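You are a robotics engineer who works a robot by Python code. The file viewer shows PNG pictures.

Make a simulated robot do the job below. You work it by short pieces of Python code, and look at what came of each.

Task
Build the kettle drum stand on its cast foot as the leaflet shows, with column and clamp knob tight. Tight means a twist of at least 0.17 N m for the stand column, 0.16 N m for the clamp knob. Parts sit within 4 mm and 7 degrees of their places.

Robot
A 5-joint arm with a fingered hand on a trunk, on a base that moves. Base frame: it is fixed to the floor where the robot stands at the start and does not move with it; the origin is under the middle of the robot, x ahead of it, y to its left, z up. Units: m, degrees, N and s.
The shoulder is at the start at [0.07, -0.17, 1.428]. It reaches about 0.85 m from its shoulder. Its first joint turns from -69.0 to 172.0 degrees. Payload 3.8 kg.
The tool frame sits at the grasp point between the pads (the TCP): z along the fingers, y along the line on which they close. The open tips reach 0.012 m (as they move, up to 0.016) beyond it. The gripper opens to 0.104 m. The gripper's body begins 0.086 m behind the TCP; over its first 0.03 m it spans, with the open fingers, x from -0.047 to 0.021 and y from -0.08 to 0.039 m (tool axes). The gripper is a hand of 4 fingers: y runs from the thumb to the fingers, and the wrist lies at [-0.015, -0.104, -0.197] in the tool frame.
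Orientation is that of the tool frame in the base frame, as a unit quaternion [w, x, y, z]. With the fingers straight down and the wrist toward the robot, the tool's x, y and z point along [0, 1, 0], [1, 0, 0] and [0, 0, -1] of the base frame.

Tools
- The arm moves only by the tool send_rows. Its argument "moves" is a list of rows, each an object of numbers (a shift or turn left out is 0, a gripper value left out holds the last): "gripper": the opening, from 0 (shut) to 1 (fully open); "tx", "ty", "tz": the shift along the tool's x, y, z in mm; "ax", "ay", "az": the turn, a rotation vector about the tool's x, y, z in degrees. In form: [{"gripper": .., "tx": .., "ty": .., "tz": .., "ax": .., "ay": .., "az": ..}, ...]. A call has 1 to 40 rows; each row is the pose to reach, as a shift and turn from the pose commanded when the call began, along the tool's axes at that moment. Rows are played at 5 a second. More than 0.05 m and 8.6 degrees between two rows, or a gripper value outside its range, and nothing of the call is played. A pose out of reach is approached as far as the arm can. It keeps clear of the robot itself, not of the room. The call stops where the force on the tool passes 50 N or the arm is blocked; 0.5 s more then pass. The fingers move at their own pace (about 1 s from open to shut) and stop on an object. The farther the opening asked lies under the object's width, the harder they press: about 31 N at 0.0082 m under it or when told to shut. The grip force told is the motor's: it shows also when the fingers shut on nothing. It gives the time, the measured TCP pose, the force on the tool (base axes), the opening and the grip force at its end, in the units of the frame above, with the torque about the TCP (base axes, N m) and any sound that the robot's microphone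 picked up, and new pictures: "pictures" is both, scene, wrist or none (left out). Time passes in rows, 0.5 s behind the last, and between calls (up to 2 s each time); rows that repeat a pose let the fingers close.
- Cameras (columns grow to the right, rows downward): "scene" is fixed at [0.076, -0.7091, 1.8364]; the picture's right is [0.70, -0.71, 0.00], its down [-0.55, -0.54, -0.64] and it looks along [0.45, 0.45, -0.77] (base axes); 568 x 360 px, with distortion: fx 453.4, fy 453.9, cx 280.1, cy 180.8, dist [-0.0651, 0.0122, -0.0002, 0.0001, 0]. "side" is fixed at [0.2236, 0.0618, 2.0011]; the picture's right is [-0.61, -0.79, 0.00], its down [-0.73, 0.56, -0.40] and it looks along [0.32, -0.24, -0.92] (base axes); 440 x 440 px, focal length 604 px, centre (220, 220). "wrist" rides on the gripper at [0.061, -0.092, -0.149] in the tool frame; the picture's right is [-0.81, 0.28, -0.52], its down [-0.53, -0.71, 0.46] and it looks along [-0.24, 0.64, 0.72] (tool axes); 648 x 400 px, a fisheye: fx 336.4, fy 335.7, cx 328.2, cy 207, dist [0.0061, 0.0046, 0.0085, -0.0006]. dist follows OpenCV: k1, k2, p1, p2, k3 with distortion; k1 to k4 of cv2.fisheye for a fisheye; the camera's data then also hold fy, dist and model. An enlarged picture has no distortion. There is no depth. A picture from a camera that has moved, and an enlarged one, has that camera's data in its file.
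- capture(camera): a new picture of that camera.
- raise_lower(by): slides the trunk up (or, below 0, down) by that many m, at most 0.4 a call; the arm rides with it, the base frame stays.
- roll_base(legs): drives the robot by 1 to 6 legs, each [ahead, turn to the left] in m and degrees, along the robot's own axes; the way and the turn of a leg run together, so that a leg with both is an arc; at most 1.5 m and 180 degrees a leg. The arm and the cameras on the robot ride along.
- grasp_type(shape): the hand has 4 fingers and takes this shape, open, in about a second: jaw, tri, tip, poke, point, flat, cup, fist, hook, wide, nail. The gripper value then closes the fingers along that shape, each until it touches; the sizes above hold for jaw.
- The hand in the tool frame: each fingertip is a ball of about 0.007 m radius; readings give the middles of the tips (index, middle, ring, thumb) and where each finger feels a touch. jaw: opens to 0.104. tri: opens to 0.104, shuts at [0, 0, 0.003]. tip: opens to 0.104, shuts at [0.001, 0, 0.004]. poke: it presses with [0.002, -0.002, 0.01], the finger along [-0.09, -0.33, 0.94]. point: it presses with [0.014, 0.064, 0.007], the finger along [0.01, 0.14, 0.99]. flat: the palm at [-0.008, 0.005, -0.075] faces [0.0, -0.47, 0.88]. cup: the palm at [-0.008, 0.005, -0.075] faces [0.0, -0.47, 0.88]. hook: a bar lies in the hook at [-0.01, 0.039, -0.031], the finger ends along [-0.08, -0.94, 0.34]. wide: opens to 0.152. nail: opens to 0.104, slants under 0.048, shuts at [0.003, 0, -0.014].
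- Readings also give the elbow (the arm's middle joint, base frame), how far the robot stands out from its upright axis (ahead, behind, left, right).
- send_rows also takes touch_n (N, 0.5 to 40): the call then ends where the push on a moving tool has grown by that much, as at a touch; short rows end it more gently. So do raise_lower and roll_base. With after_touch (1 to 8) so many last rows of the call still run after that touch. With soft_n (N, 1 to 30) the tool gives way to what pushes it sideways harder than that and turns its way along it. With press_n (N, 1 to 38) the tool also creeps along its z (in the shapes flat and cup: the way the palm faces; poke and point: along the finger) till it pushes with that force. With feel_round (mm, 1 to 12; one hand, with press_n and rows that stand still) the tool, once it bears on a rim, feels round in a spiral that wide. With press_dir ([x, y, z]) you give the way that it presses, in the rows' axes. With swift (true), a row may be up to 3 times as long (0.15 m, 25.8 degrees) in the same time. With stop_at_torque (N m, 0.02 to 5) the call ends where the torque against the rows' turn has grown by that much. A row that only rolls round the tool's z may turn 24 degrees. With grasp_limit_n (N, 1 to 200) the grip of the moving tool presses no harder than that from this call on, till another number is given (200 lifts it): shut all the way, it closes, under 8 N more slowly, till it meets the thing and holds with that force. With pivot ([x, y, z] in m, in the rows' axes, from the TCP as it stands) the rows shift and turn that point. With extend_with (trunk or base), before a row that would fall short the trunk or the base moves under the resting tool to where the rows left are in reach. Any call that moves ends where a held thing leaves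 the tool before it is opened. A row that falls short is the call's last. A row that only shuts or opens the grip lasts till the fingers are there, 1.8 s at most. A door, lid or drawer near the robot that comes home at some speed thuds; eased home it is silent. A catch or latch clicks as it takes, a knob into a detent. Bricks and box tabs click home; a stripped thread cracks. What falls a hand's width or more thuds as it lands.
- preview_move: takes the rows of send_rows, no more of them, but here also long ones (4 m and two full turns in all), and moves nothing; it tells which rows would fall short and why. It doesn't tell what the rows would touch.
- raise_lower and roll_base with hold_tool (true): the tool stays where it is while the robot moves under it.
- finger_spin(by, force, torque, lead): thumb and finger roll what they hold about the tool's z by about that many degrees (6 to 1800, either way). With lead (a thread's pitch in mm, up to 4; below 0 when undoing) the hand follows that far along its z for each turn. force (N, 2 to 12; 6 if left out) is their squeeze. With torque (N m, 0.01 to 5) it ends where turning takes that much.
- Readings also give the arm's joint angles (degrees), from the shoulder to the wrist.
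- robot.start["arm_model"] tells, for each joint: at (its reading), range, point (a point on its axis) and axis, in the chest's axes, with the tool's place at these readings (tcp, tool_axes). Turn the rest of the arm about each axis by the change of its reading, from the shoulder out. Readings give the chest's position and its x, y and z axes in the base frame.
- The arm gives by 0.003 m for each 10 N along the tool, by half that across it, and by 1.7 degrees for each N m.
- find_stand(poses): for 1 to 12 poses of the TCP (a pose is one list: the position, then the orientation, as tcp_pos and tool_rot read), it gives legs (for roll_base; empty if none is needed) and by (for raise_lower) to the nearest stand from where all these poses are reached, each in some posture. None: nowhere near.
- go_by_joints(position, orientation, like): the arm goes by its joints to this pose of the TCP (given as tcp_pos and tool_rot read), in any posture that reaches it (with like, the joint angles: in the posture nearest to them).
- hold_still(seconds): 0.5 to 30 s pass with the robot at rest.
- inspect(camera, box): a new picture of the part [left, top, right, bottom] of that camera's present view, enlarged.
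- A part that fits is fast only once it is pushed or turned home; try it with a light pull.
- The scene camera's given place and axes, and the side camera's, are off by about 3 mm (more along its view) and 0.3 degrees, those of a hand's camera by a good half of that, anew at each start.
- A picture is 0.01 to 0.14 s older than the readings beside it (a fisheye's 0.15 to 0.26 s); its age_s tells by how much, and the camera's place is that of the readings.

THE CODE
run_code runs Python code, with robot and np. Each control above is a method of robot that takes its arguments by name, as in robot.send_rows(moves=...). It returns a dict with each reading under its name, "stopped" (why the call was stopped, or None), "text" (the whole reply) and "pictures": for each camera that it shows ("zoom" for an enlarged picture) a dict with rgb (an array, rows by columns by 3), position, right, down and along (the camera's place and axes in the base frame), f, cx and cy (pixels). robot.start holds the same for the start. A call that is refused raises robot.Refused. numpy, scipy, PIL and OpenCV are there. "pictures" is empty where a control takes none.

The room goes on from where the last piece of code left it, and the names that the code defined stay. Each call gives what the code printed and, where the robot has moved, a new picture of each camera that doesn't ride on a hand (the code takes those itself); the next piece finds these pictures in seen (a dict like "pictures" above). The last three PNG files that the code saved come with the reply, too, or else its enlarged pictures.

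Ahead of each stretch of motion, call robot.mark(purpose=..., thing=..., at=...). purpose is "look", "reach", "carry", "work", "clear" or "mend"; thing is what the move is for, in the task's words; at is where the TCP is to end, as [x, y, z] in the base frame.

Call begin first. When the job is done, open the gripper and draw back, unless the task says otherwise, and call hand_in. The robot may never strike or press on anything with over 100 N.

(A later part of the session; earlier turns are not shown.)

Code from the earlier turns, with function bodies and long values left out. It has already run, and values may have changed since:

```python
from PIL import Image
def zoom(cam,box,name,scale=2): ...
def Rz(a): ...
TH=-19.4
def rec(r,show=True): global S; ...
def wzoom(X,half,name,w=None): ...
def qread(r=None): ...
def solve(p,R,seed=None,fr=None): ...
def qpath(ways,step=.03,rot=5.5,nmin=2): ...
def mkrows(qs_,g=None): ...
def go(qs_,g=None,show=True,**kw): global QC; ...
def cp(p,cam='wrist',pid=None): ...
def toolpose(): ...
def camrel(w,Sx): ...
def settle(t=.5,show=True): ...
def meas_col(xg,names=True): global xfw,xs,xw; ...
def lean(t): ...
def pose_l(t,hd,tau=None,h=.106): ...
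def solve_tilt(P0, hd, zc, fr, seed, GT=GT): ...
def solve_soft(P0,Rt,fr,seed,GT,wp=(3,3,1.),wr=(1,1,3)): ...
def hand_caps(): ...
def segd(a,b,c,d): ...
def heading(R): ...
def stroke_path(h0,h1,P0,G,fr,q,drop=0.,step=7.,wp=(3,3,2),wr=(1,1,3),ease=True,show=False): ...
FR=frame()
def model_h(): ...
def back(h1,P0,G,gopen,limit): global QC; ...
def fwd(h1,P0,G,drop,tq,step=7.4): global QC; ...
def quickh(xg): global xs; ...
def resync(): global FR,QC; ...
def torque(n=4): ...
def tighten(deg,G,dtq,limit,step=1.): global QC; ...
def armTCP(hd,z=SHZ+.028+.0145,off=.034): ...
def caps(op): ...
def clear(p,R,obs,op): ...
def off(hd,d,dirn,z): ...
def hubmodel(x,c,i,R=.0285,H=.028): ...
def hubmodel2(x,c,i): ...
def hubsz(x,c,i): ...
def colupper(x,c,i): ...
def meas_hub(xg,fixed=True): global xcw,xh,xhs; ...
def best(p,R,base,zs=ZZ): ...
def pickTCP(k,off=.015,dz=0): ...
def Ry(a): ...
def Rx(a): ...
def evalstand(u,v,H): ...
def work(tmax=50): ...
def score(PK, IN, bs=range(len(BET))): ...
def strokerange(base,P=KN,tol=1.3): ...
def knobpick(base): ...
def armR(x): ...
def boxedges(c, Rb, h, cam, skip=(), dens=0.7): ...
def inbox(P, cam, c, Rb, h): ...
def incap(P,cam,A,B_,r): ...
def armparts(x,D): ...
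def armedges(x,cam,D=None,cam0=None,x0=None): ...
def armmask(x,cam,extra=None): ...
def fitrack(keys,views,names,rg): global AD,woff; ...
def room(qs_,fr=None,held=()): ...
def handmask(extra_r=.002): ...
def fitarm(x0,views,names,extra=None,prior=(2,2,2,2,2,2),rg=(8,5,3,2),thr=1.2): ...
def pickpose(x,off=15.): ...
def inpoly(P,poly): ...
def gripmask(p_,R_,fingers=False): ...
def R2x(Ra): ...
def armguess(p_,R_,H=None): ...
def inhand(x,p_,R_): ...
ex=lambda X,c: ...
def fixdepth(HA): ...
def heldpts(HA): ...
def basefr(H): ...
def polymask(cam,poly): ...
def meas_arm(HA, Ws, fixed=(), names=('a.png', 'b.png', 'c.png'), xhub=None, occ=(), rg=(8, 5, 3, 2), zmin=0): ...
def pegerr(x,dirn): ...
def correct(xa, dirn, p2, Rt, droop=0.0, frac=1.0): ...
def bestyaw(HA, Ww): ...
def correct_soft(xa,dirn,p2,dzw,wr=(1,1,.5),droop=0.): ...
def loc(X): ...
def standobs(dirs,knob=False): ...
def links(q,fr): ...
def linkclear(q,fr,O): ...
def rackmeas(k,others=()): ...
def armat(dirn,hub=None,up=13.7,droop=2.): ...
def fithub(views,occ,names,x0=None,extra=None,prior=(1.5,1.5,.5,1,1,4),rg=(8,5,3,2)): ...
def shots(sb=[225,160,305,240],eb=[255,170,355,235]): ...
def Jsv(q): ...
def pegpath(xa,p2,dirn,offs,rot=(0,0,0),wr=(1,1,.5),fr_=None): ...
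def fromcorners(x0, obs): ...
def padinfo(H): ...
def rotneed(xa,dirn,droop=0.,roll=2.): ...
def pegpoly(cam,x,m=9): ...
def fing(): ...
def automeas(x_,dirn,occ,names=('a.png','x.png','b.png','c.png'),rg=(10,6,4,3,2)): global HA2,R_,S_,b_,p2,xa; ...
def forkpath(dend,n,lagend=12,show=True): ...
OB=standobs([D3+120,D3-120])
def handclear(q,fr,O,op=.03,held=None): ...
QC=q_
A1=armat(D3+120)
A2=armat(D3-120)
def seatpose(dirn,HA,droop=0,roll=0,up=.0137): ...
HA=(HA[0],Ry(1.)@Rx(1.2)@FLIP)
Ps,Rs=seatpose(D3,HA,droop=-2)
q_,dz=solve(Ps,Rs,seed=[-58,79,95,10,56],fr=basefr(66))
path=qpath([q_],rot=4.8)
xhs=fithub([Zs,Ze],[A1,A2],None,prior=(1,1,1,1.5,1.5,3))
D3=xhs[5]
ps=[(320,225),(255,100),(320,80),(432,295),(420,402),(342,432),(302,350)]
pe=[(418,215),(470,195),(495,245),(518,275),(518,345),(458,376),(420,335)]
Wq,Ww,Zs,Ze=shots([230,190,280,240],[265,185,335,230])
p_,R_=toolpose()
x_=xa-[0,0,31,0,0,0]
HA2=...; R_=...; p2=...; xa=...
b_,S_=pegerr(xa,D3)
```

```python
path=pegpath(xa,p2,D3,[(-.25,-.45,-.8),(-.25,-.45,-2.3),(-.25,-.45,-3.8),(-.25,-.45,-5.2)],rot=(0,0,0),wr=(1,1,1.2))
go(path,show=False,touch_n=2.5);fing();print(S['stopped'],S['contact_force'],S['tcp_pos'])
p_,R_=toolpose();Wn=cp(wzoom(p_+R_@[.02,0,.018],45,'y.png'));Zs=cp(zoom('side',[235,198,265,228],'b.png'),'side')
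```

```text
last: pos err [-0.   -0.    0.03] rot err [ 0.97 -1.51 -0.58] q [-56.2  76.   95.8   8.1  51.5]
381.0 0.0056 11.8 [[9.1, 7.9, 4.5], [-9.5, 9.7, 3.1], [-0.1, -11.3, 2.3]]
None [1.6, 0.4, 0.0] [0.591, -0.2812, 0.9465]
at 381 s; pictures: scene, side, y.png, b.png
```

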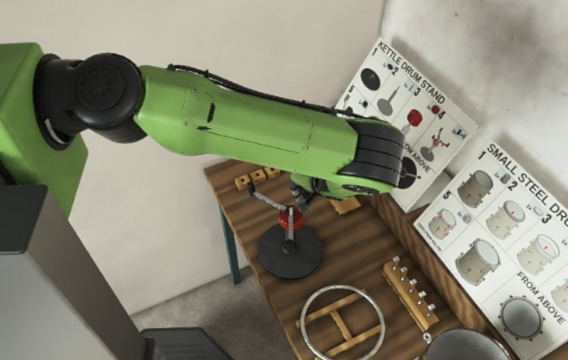

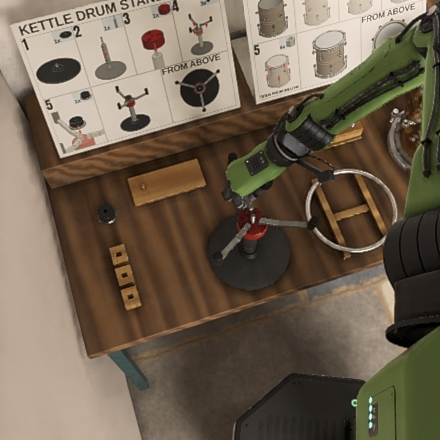

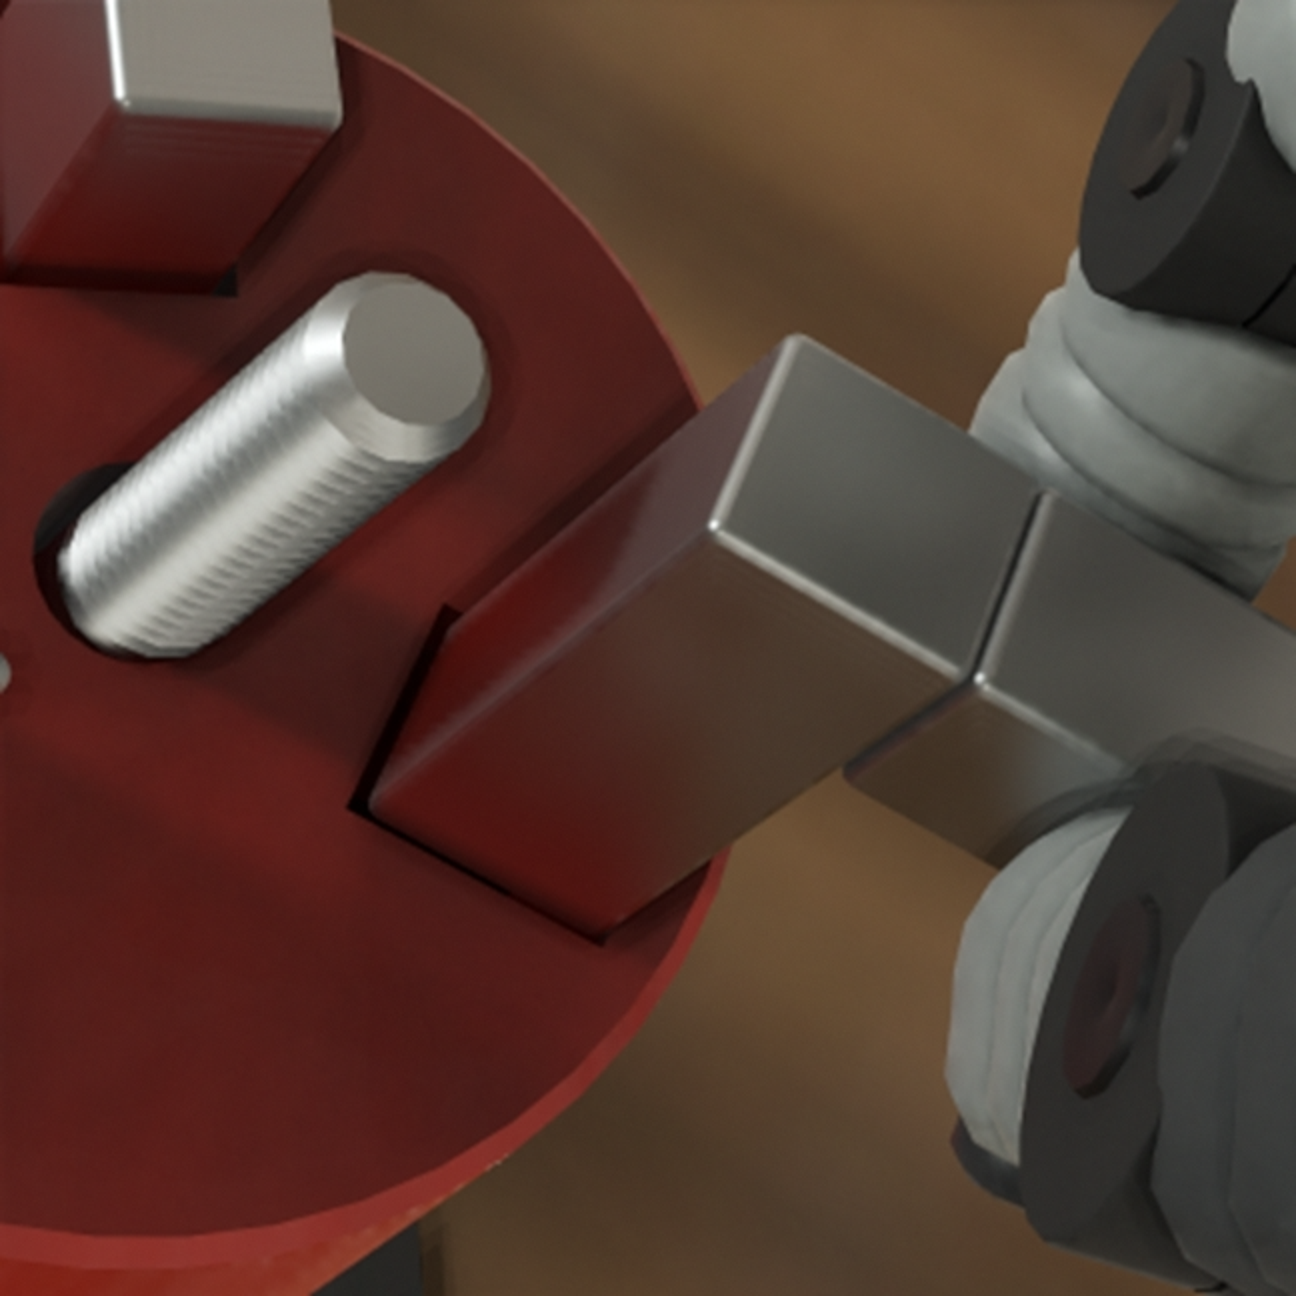

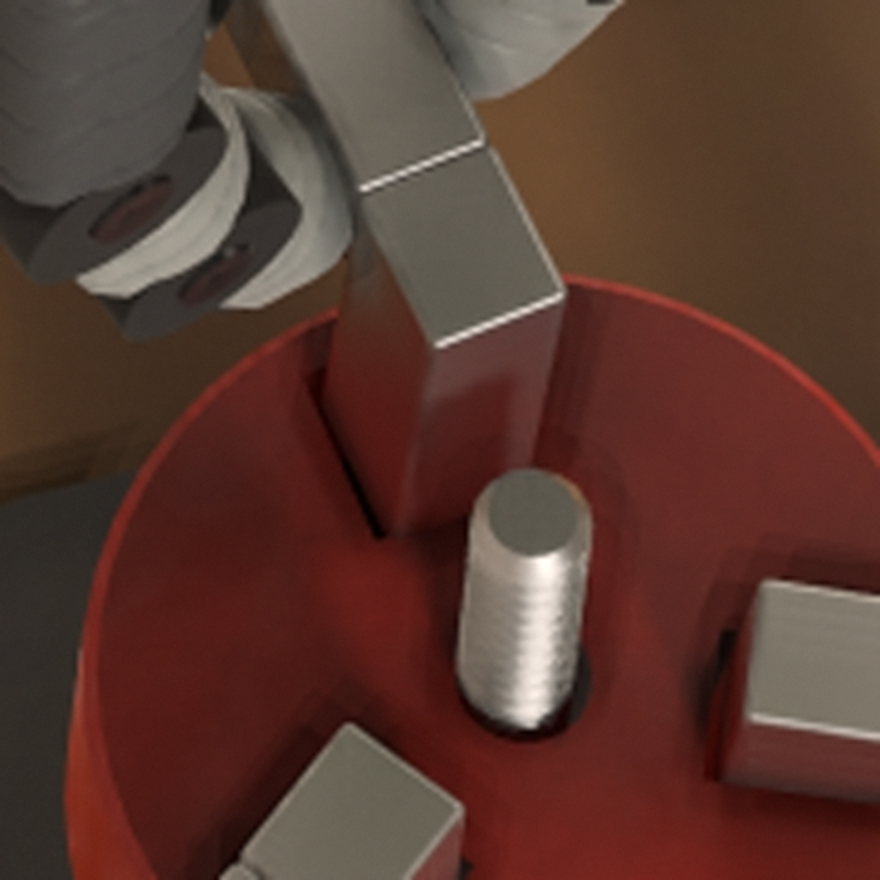

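```python
rec(robot.raise_lower(by=-.022,touch_n=4),False);print(S['stopped'],S['contact_force'],S['tcp_pos']);settle(.5);resync()
Wq,Ww,Zs,Ze=shots([225,185,285,245],[260,185,340,237]);Image.open('b.png').save('b.png');Image.open('a.png').save('a.png')
```

```text
the force on the tool changed by as much as was asked; the commanded pose is now the measured one [1.1, 0.1, -0.1] [0.5908, -0.2815, 0.9455]
time: 382.6
tcp_pos: [0.5909, -0.2814, 0.9455]
tool_rot: [0.042, 0.138, 0.989, 0.014]
contact_force: [1.1, 0.8, 0.5]
mean force: [0.73, -0.04, 0.57]
wrist_torque: [-0.02, 0.01, -0.02]
grip_width: 0.0056
gripper_force: 12.0
shape: tri
fingertips: [[0.0094, 0.0075, 0.0036], [-0.0084, 0.0088, 0.0031], [-0.0245, -0.0041, -0.0662], [-0.0001, -0.0113, 0.0023]]
touch: [[0.0089, 0.0044, 0.0036], [-0.0089, 0.0037, 0.0031], -, [-0.0002, -0.0064, 0.003]]
joint angles: [-56.2, 76.0, 0.0, 95.6, 0.0, 8.4, 51.2]
elbow: [0.4508, -0.5016, 1.3773]
trunk travel left (down, up): [-0.899, 0.041]
robot x, y, heading: [0.0751, -0.1731, 46.8]
stands out: [0.326, 0.272, 0.309, 0.575]
chest position: [0.0739, -0.1736, 1.4472]
chest axes: [[0.6851, 0.7285, 0.0], [-0.7285, 0.6851, 0.0003], [0.0002, -0.0002, 1.0]]
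at 383 s; pictures: scene, side, c.png, b.png, a.png
```

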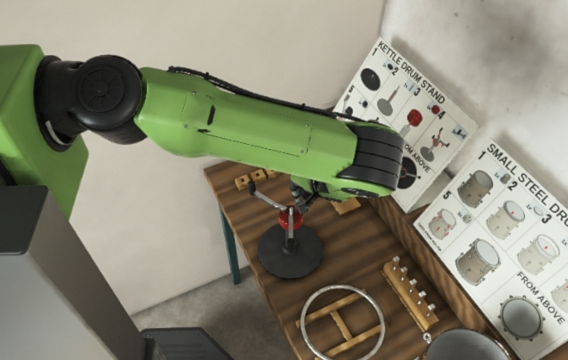

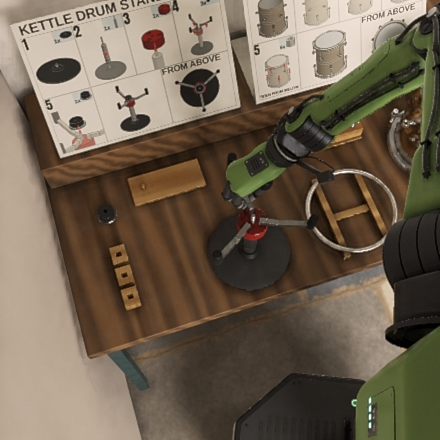

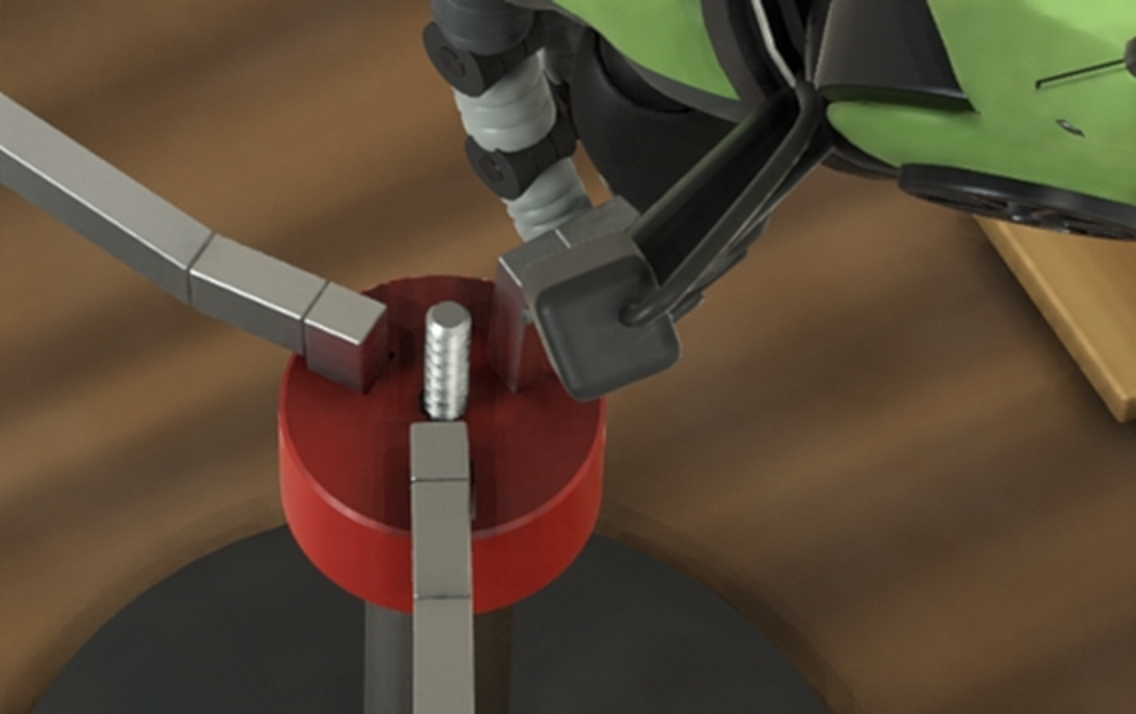

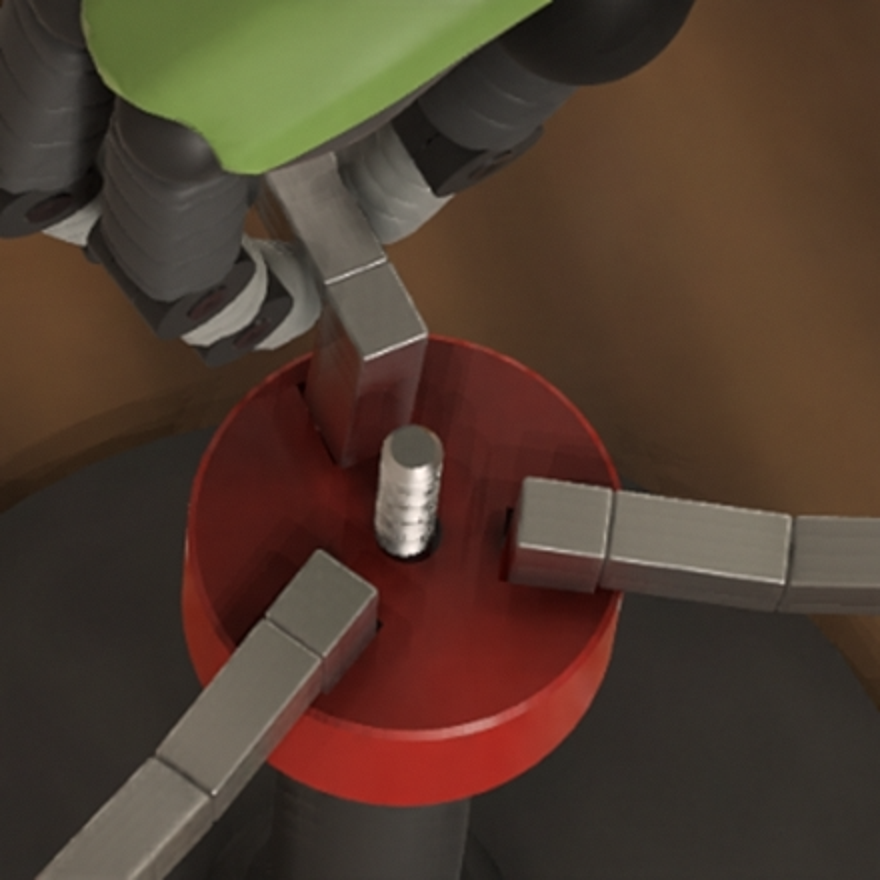

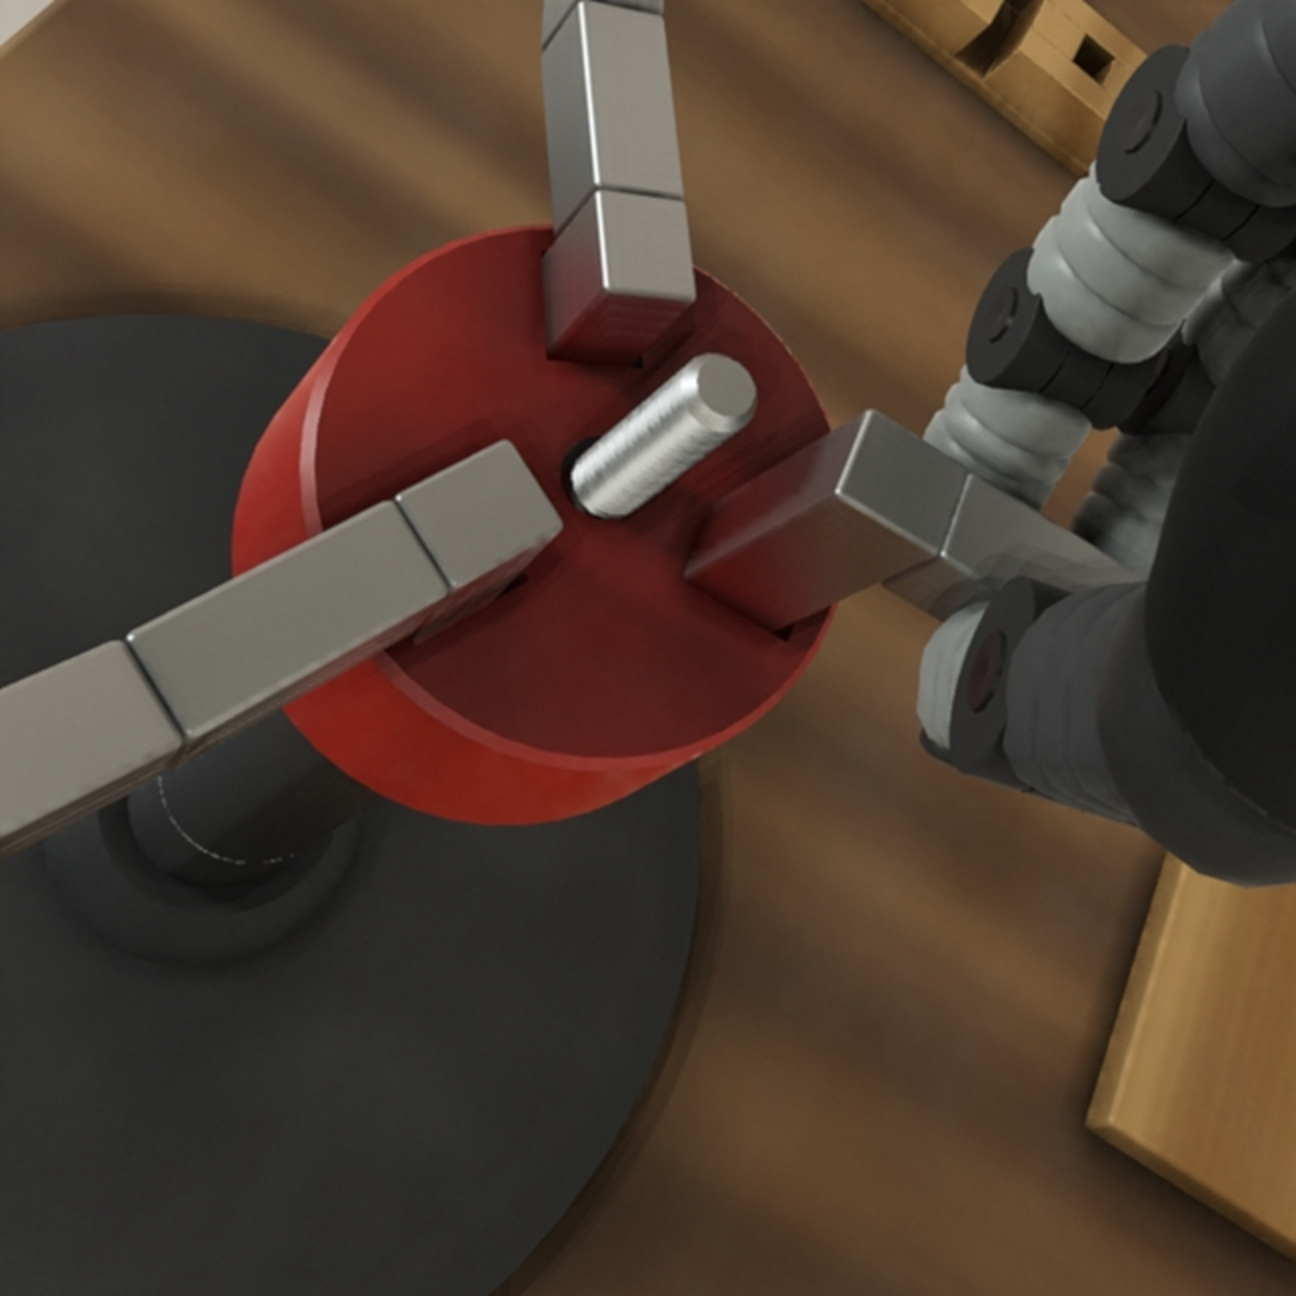

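```python
p_,R_=toolpose();Wn=cp(wzoom(p_+R_@[.02,0,.024],30,'y.png'));Zs2=cp(zoom('side',[240,205,260,225],'z.png'),'side')
xh3=fithub([Zs,Ze],[A1,A2,xa-[0,0,7,0,0,0]],None,prior=(1,1,1,1.5,1.5,3));xhs=xh3;D3=xhs[5]
x_=xa-[0,0,6.5,0,0,0]
xa,HA2,p2,R_,xw=meas_arm(bestyaw(HA2,Ww),[Wq,Ww],[(Zs,pegpoly(Zs,x_,14))],names=('a.png','x.png','b.png'),occ=[A1,A2],rg=(6,4,3,2),zmin=.920);b_,S_=pegerr(xa,D3);padinfo(HA2)
print('hub lean (radial,tangential)',Rz(TH+D3).T[:2,:2]@xhs[3:5])
Image.open('y.png').save('y.png');Image.open('z.png').save('z.png')
```

```text
fit [ 555.32 -271.5   916.72   -0.52    0.48    3.96] sd [0.08 0.08 0.08 0.28 0.29 3.  ] inliers 88 of 91
yaw start 1.0499999999999918
fit [ 556.82 -272.25  916.59   -0.54    0.49    6.56] sd [0.04 0.06 0.13 0.13 0.16 1.2 ] inliers 87 of 90
wrist offset [-1.507   0.7523  0.1228] socket heading 6.56294980816039
fit [ 572.69 -278.17  948.91    6.42    1.17    2.46] sd [0.02 0.02 0.04 0.05 0.08 0.11] inliers 232 of 285
fit [ 572.59 -278.28  949.11    6.44    1.15    2.49] sd [0.03 0.03 0.05 0.05 0.07 0.1 ] inliers 232 of 266
in hand [18.1402 -1.6925 -4.6818] [-0.4326  6.0387 -2.6576]
peg end - socket (radial, tangential, up) mm [-1.3682 -0.533  -0.5662] yaw 2.48 droop 1.15 roll 2.49
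finger balls in the arm frame (along, across, up): [[10.0, 8.7, -7.4], [27.7, 9.2, -5.0], [18.4, -10.5, -5.0]]
hub lean (radial,tangential) [-0.6276  0.3216]
at 383 s; pictures: b.png, y.png, z.png
```

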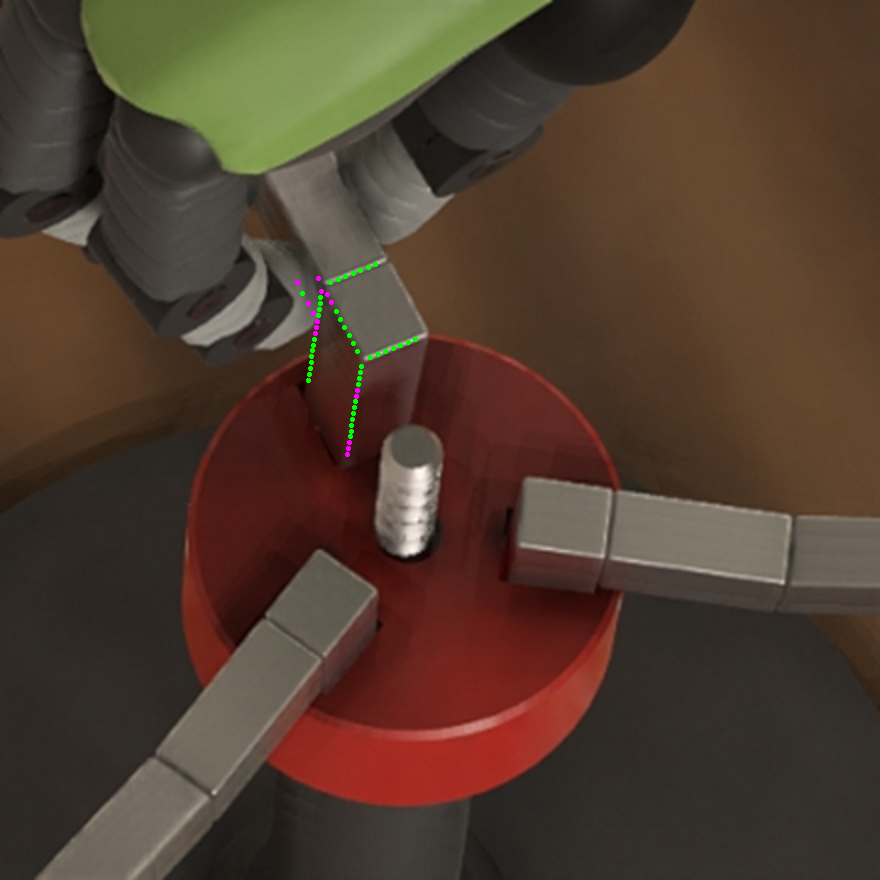

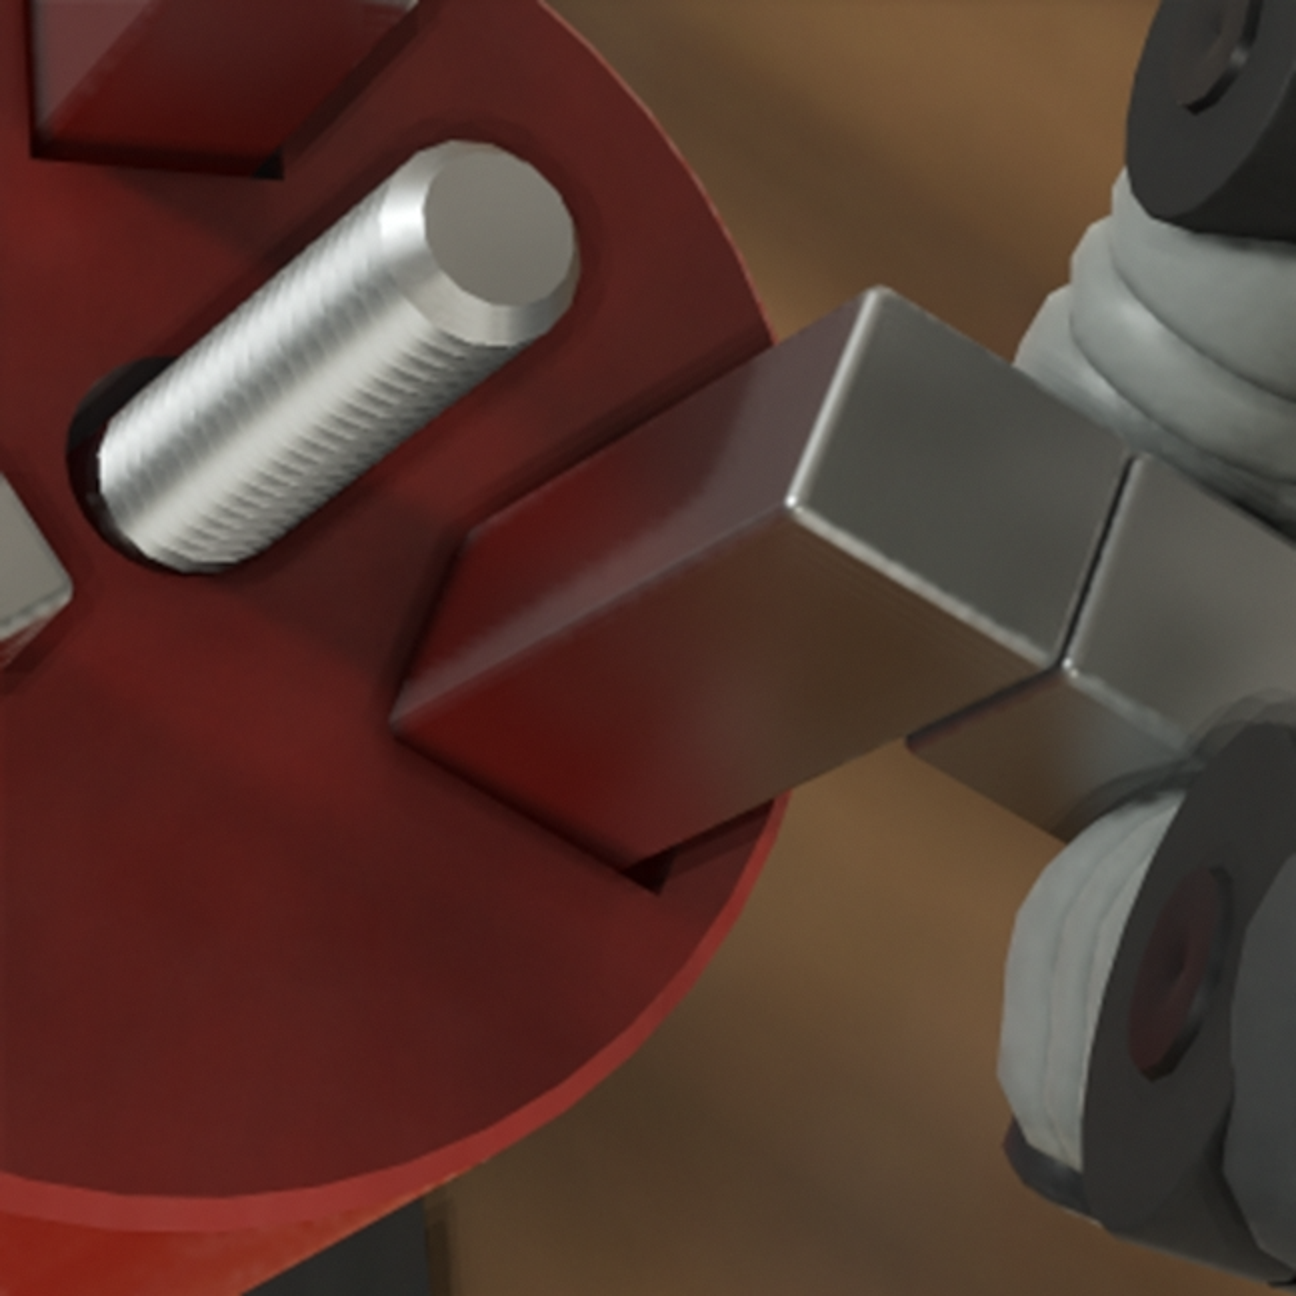

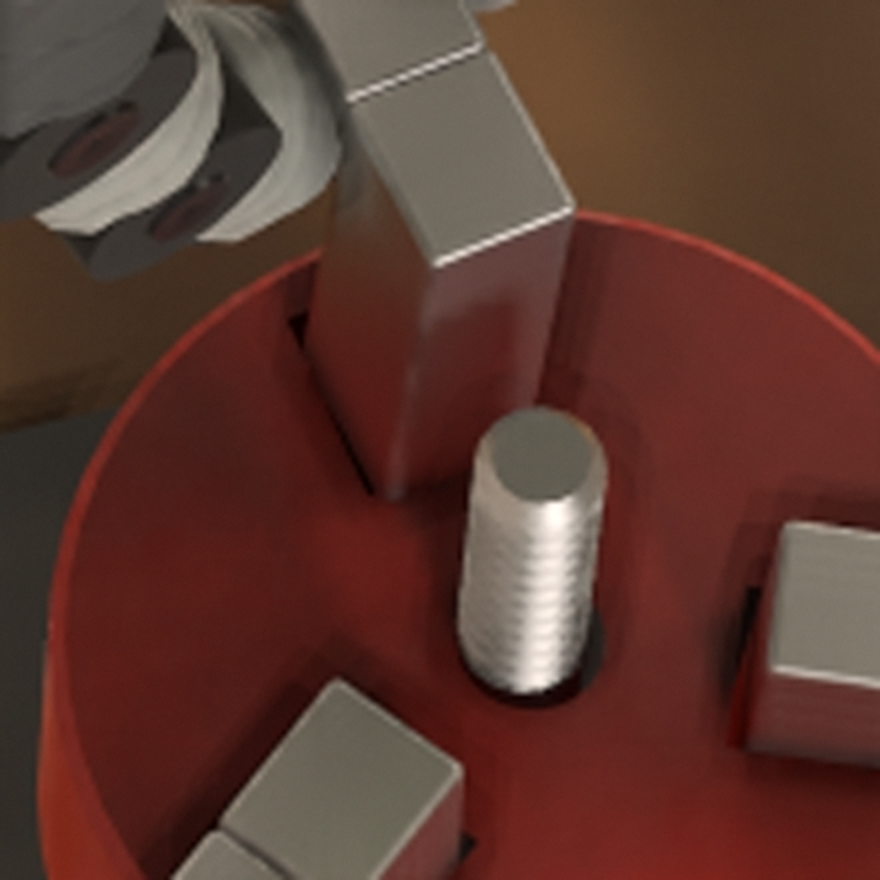

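```python
import inspect as _i
Wq,Ww,Zs,Ze=shots([225,185,285,245],[260,185,340,237])
pegerr(xa,D3)
pth=pegpath(xa,p2,D3,[(.6,.1,.2),(1.1,.2,0),(1.1,.2,-1.5),(1.1,.2,-3)],wr=(1,1,1.2))
print(mkrows(pth))
```

```text
peg end - socket (radial, tangential, up) mm [-1.3682 -0.533  -0.5662] yaw 2.48 droop 1.15 roll 2.49
last: pos err [-0.   -0.    0.02] rot err [ 0.64 -0.97 -0.39] q [-55.4  74.4  95.5   7.9  49.5]
[{'tx': -0.6107375513840367, 'ty': 0.1075700949700114, 'tz': -0.14970294192037925, 'ax': -0.0031432503290463733, 'ay': -0.005358128520260257, 'az': 0.002133488922615128}, {'tx': -1.035952768660537, 'ty': 0.15087616732876222, 'tz': 0.04535846601368297, 'ax': -0.0720796322894126, 'ay': -0.1223234229537209, 'az': 0.04880751629787666}, {'tx': -0.7037280536403139, 'ty': -0.10328695082082118, 'tz': 1.3619735475811305, 'ax': -0.34076888876756145, 'ay': -0.5598799215934526, 'az': 0.2263785551709615}, {'tx': -0.37763690815503576, 'ty': -0.3587607250314355, 'tz': 2.6875652637316882, 'ax': -0.6135774708728892, 'ay': -0.9811984377628861, 'az': 0.40173282028869756}]
at 383 s; pictures: x.png, b.png, c.png
```

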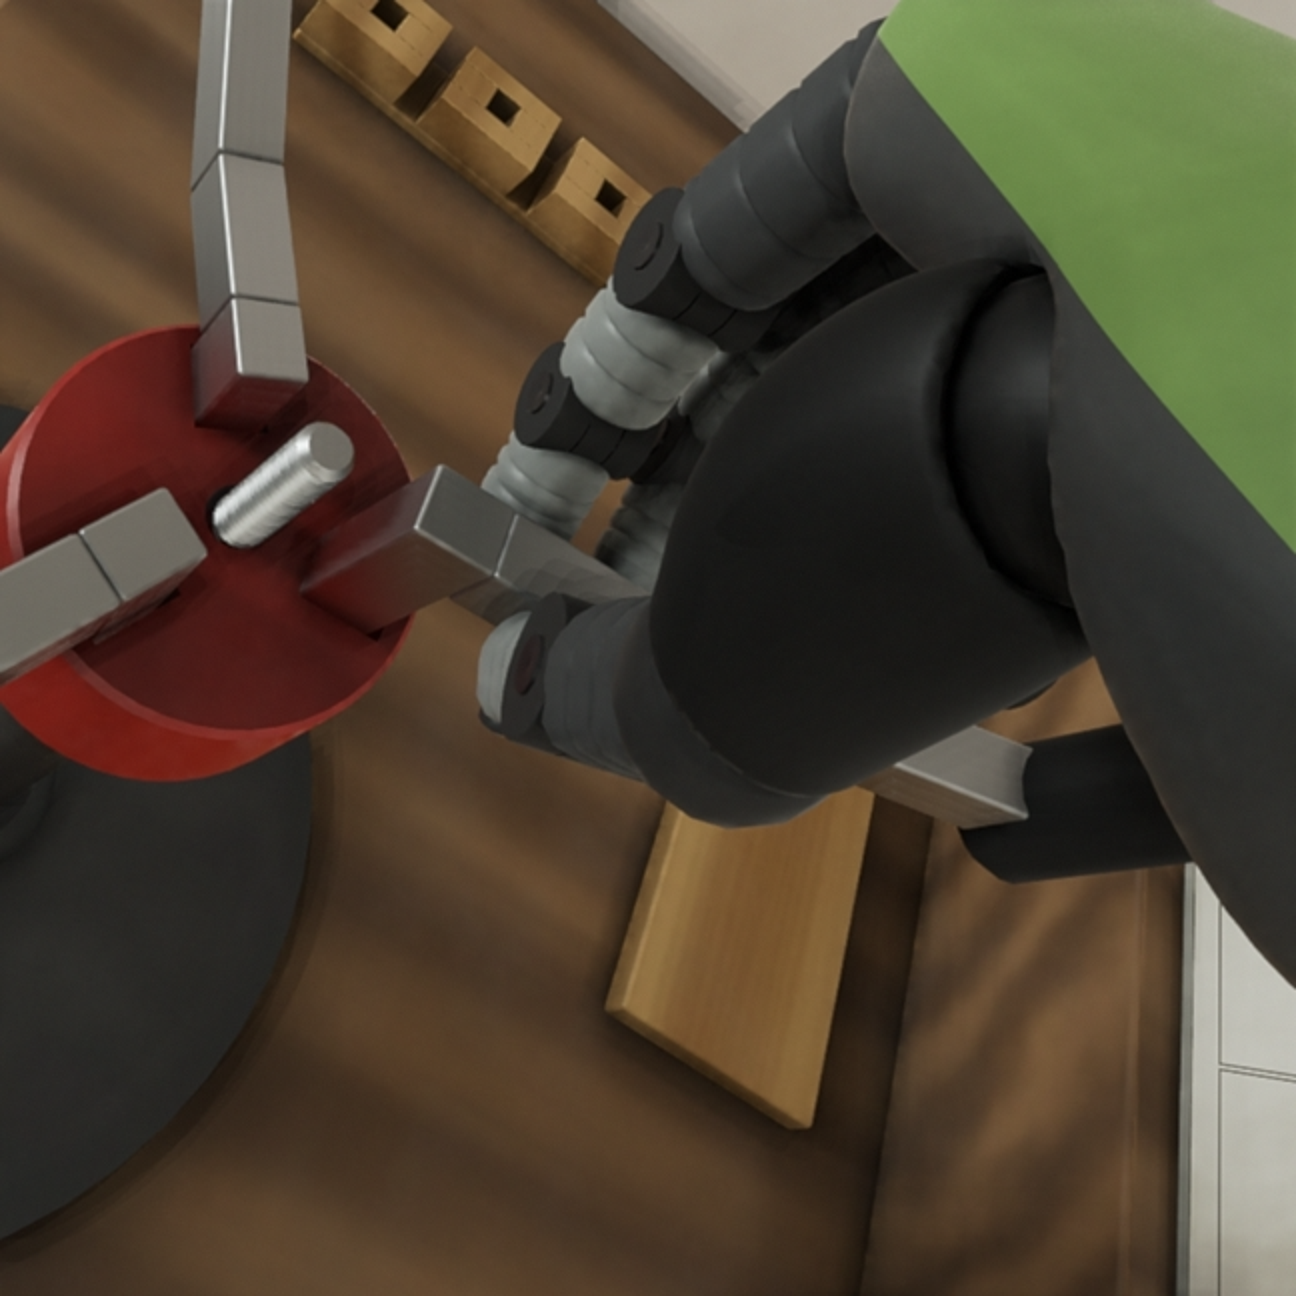

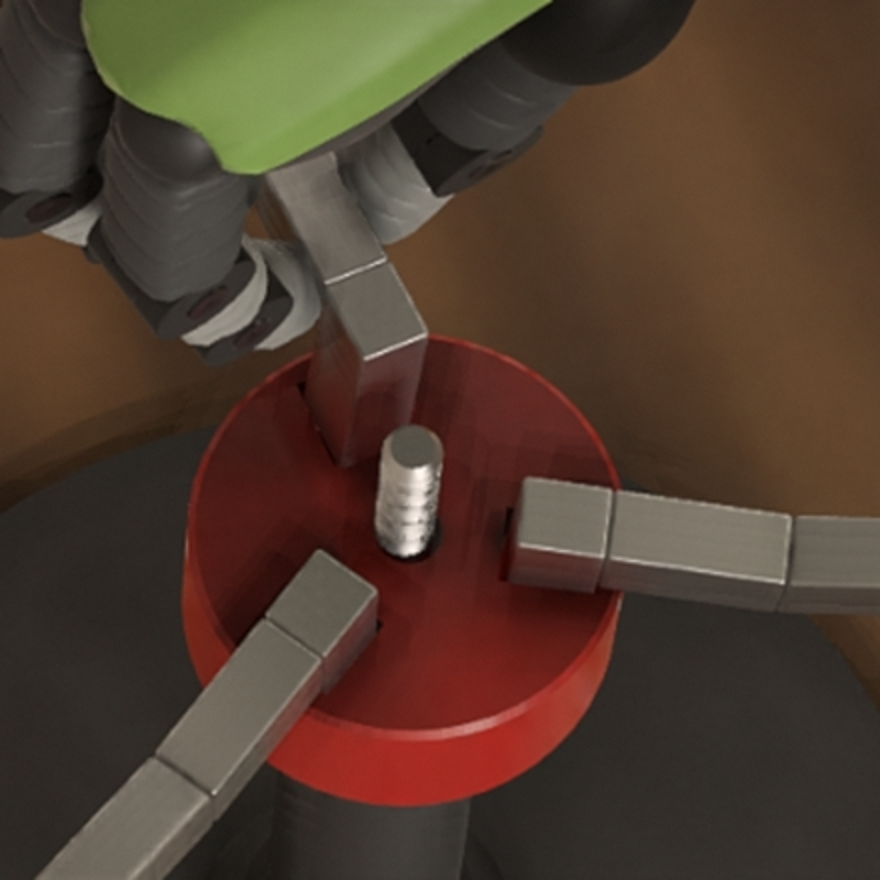

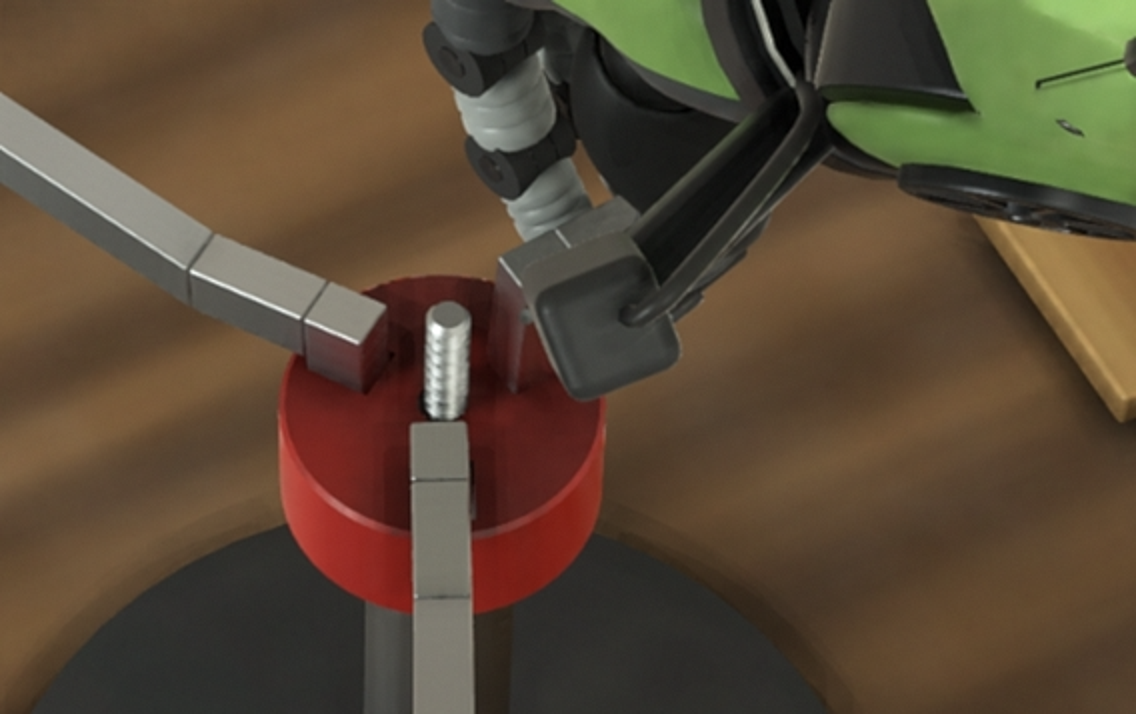

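```python
robot.mark(purpose='carry',thing='third arm',at=[0.592,-0.282,0.928])
pth=pegpath(xa,p2,D3,[(.6,.1,.1),(1.2,.25,0),(1.2,.25,-1.5),(1.2,.25,-3)],wr=(1,1,1.2))
go(pth,touch_n=2.5)
settle()
Wq,Ww,Zs,Ze=shots([225,185,285,245],[260,185,340,237])
```

```text
last: pos err [-0.   -0.    0.02] rot err [ 0.65 -0.99 -0.39] q [-55.4  74.3  95.5   7.9  49.5]
time: 384.2
tcp_pos: [0.5929, -0.2809, 0.9436]
tool_rot: [0.048, 0.139, 0.989, 0.014]
contact_force: [-0.1, 0.3, -1.8]
wrist_torque: [0.01, 0.02, 0.02]
grip_width: 0.0055
gripper_force: 12.3
shape: tri
fingertips: [[0.0094, 0.0075, 0.0036], [-0.0084, 0.0088, 0.0031], [-0.0245, -0.0041, -0.0662], [0.0009, -0.0102, 0.003]]
touch: [[0.0091, 0.0036, 0.0029], [-0.0085, 0.0036, 0.0032], -, [0.0003, -0.0059, 0.0032]]
joint angles: [-55.7, 75.3, 0.0, 95.6, 0.0, 7.8, 50.4]
elbow: [0.4491, -0.5074, 1.3721]
joints allow a turn about the tool's z of: [0.0, 0.0]
trunk travel left (down, up): [-0.899, 0.041]
robot x, y, heading: [0.0751, -0.1731, 46.8]
stands out: [0.327, 0.272, 0.309, 0.574]
chest position: [0.0741, -0.1732, 1.4465]
chest axes: [[0.6851, 0.7284, 0.0], [-0.7284, 0.6851, 0.0003], [0.0002, -0.0002, 1.0]]
stopped in row 4: the force on the tool changed by as much as was asked; the commanded pose now lies on the row's line, as far along as the tool got
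!! joints differ [-0.3011  0.9556  0.1288 -0.1198  0.8989] stopped in row 4: the force on the tool changed by as much as was asked; the commanded pose now lies on the row's line, as far along as the tool got
time: 384.7
tcp_pos: [0.5929, -0.281, 0.9435]
tool_rot: [0.048, 0.139, 0.989, 0.014]
contact_force: [0.0, 0.6, -1.1]
mean force: [0.04, -0.02, -0.76]
wrist_torque: [-0.03, 0.01, 0.01]
grip_width: 0.0055
gripper_force: 11.8
shape: tri
fingertips: [[0.0094, 0.0075, 0.0036], [-0.0084, 0.0088, 0.0031], [-0.0245, -0.0041, -0.0662], [0.0009, -0.0102, 0.003]]
touch: [[0.0091, 0.004, 0.0034], [-0.0096, 0.003, 0.0032], -, [0.0005, -0.0064, 0.0022]]
joint angles: [-55.7, 75.3, 0.0, 95.6, 0.0, 7.8, 50.4]
elbow: [0.4491, -0.5074, 1.3721]
trunk travel left (down, up): [-0.899, 0.041]
robot x, y, heading: [0.0751, -0.1731, 46.8]
stands out: [0.327, 0.272, 0.309, 0.574]
chest position: [0.0741, -0.1733, 1.4465]
chest axes: [[0.6851, 0.7285, 0.0], [-0.7285, 0.6851, 0.0003], [0.0003, -0.0002, 1.0]]
at 385 s; pictures: scene, side, x.png, b.png, c.png
```

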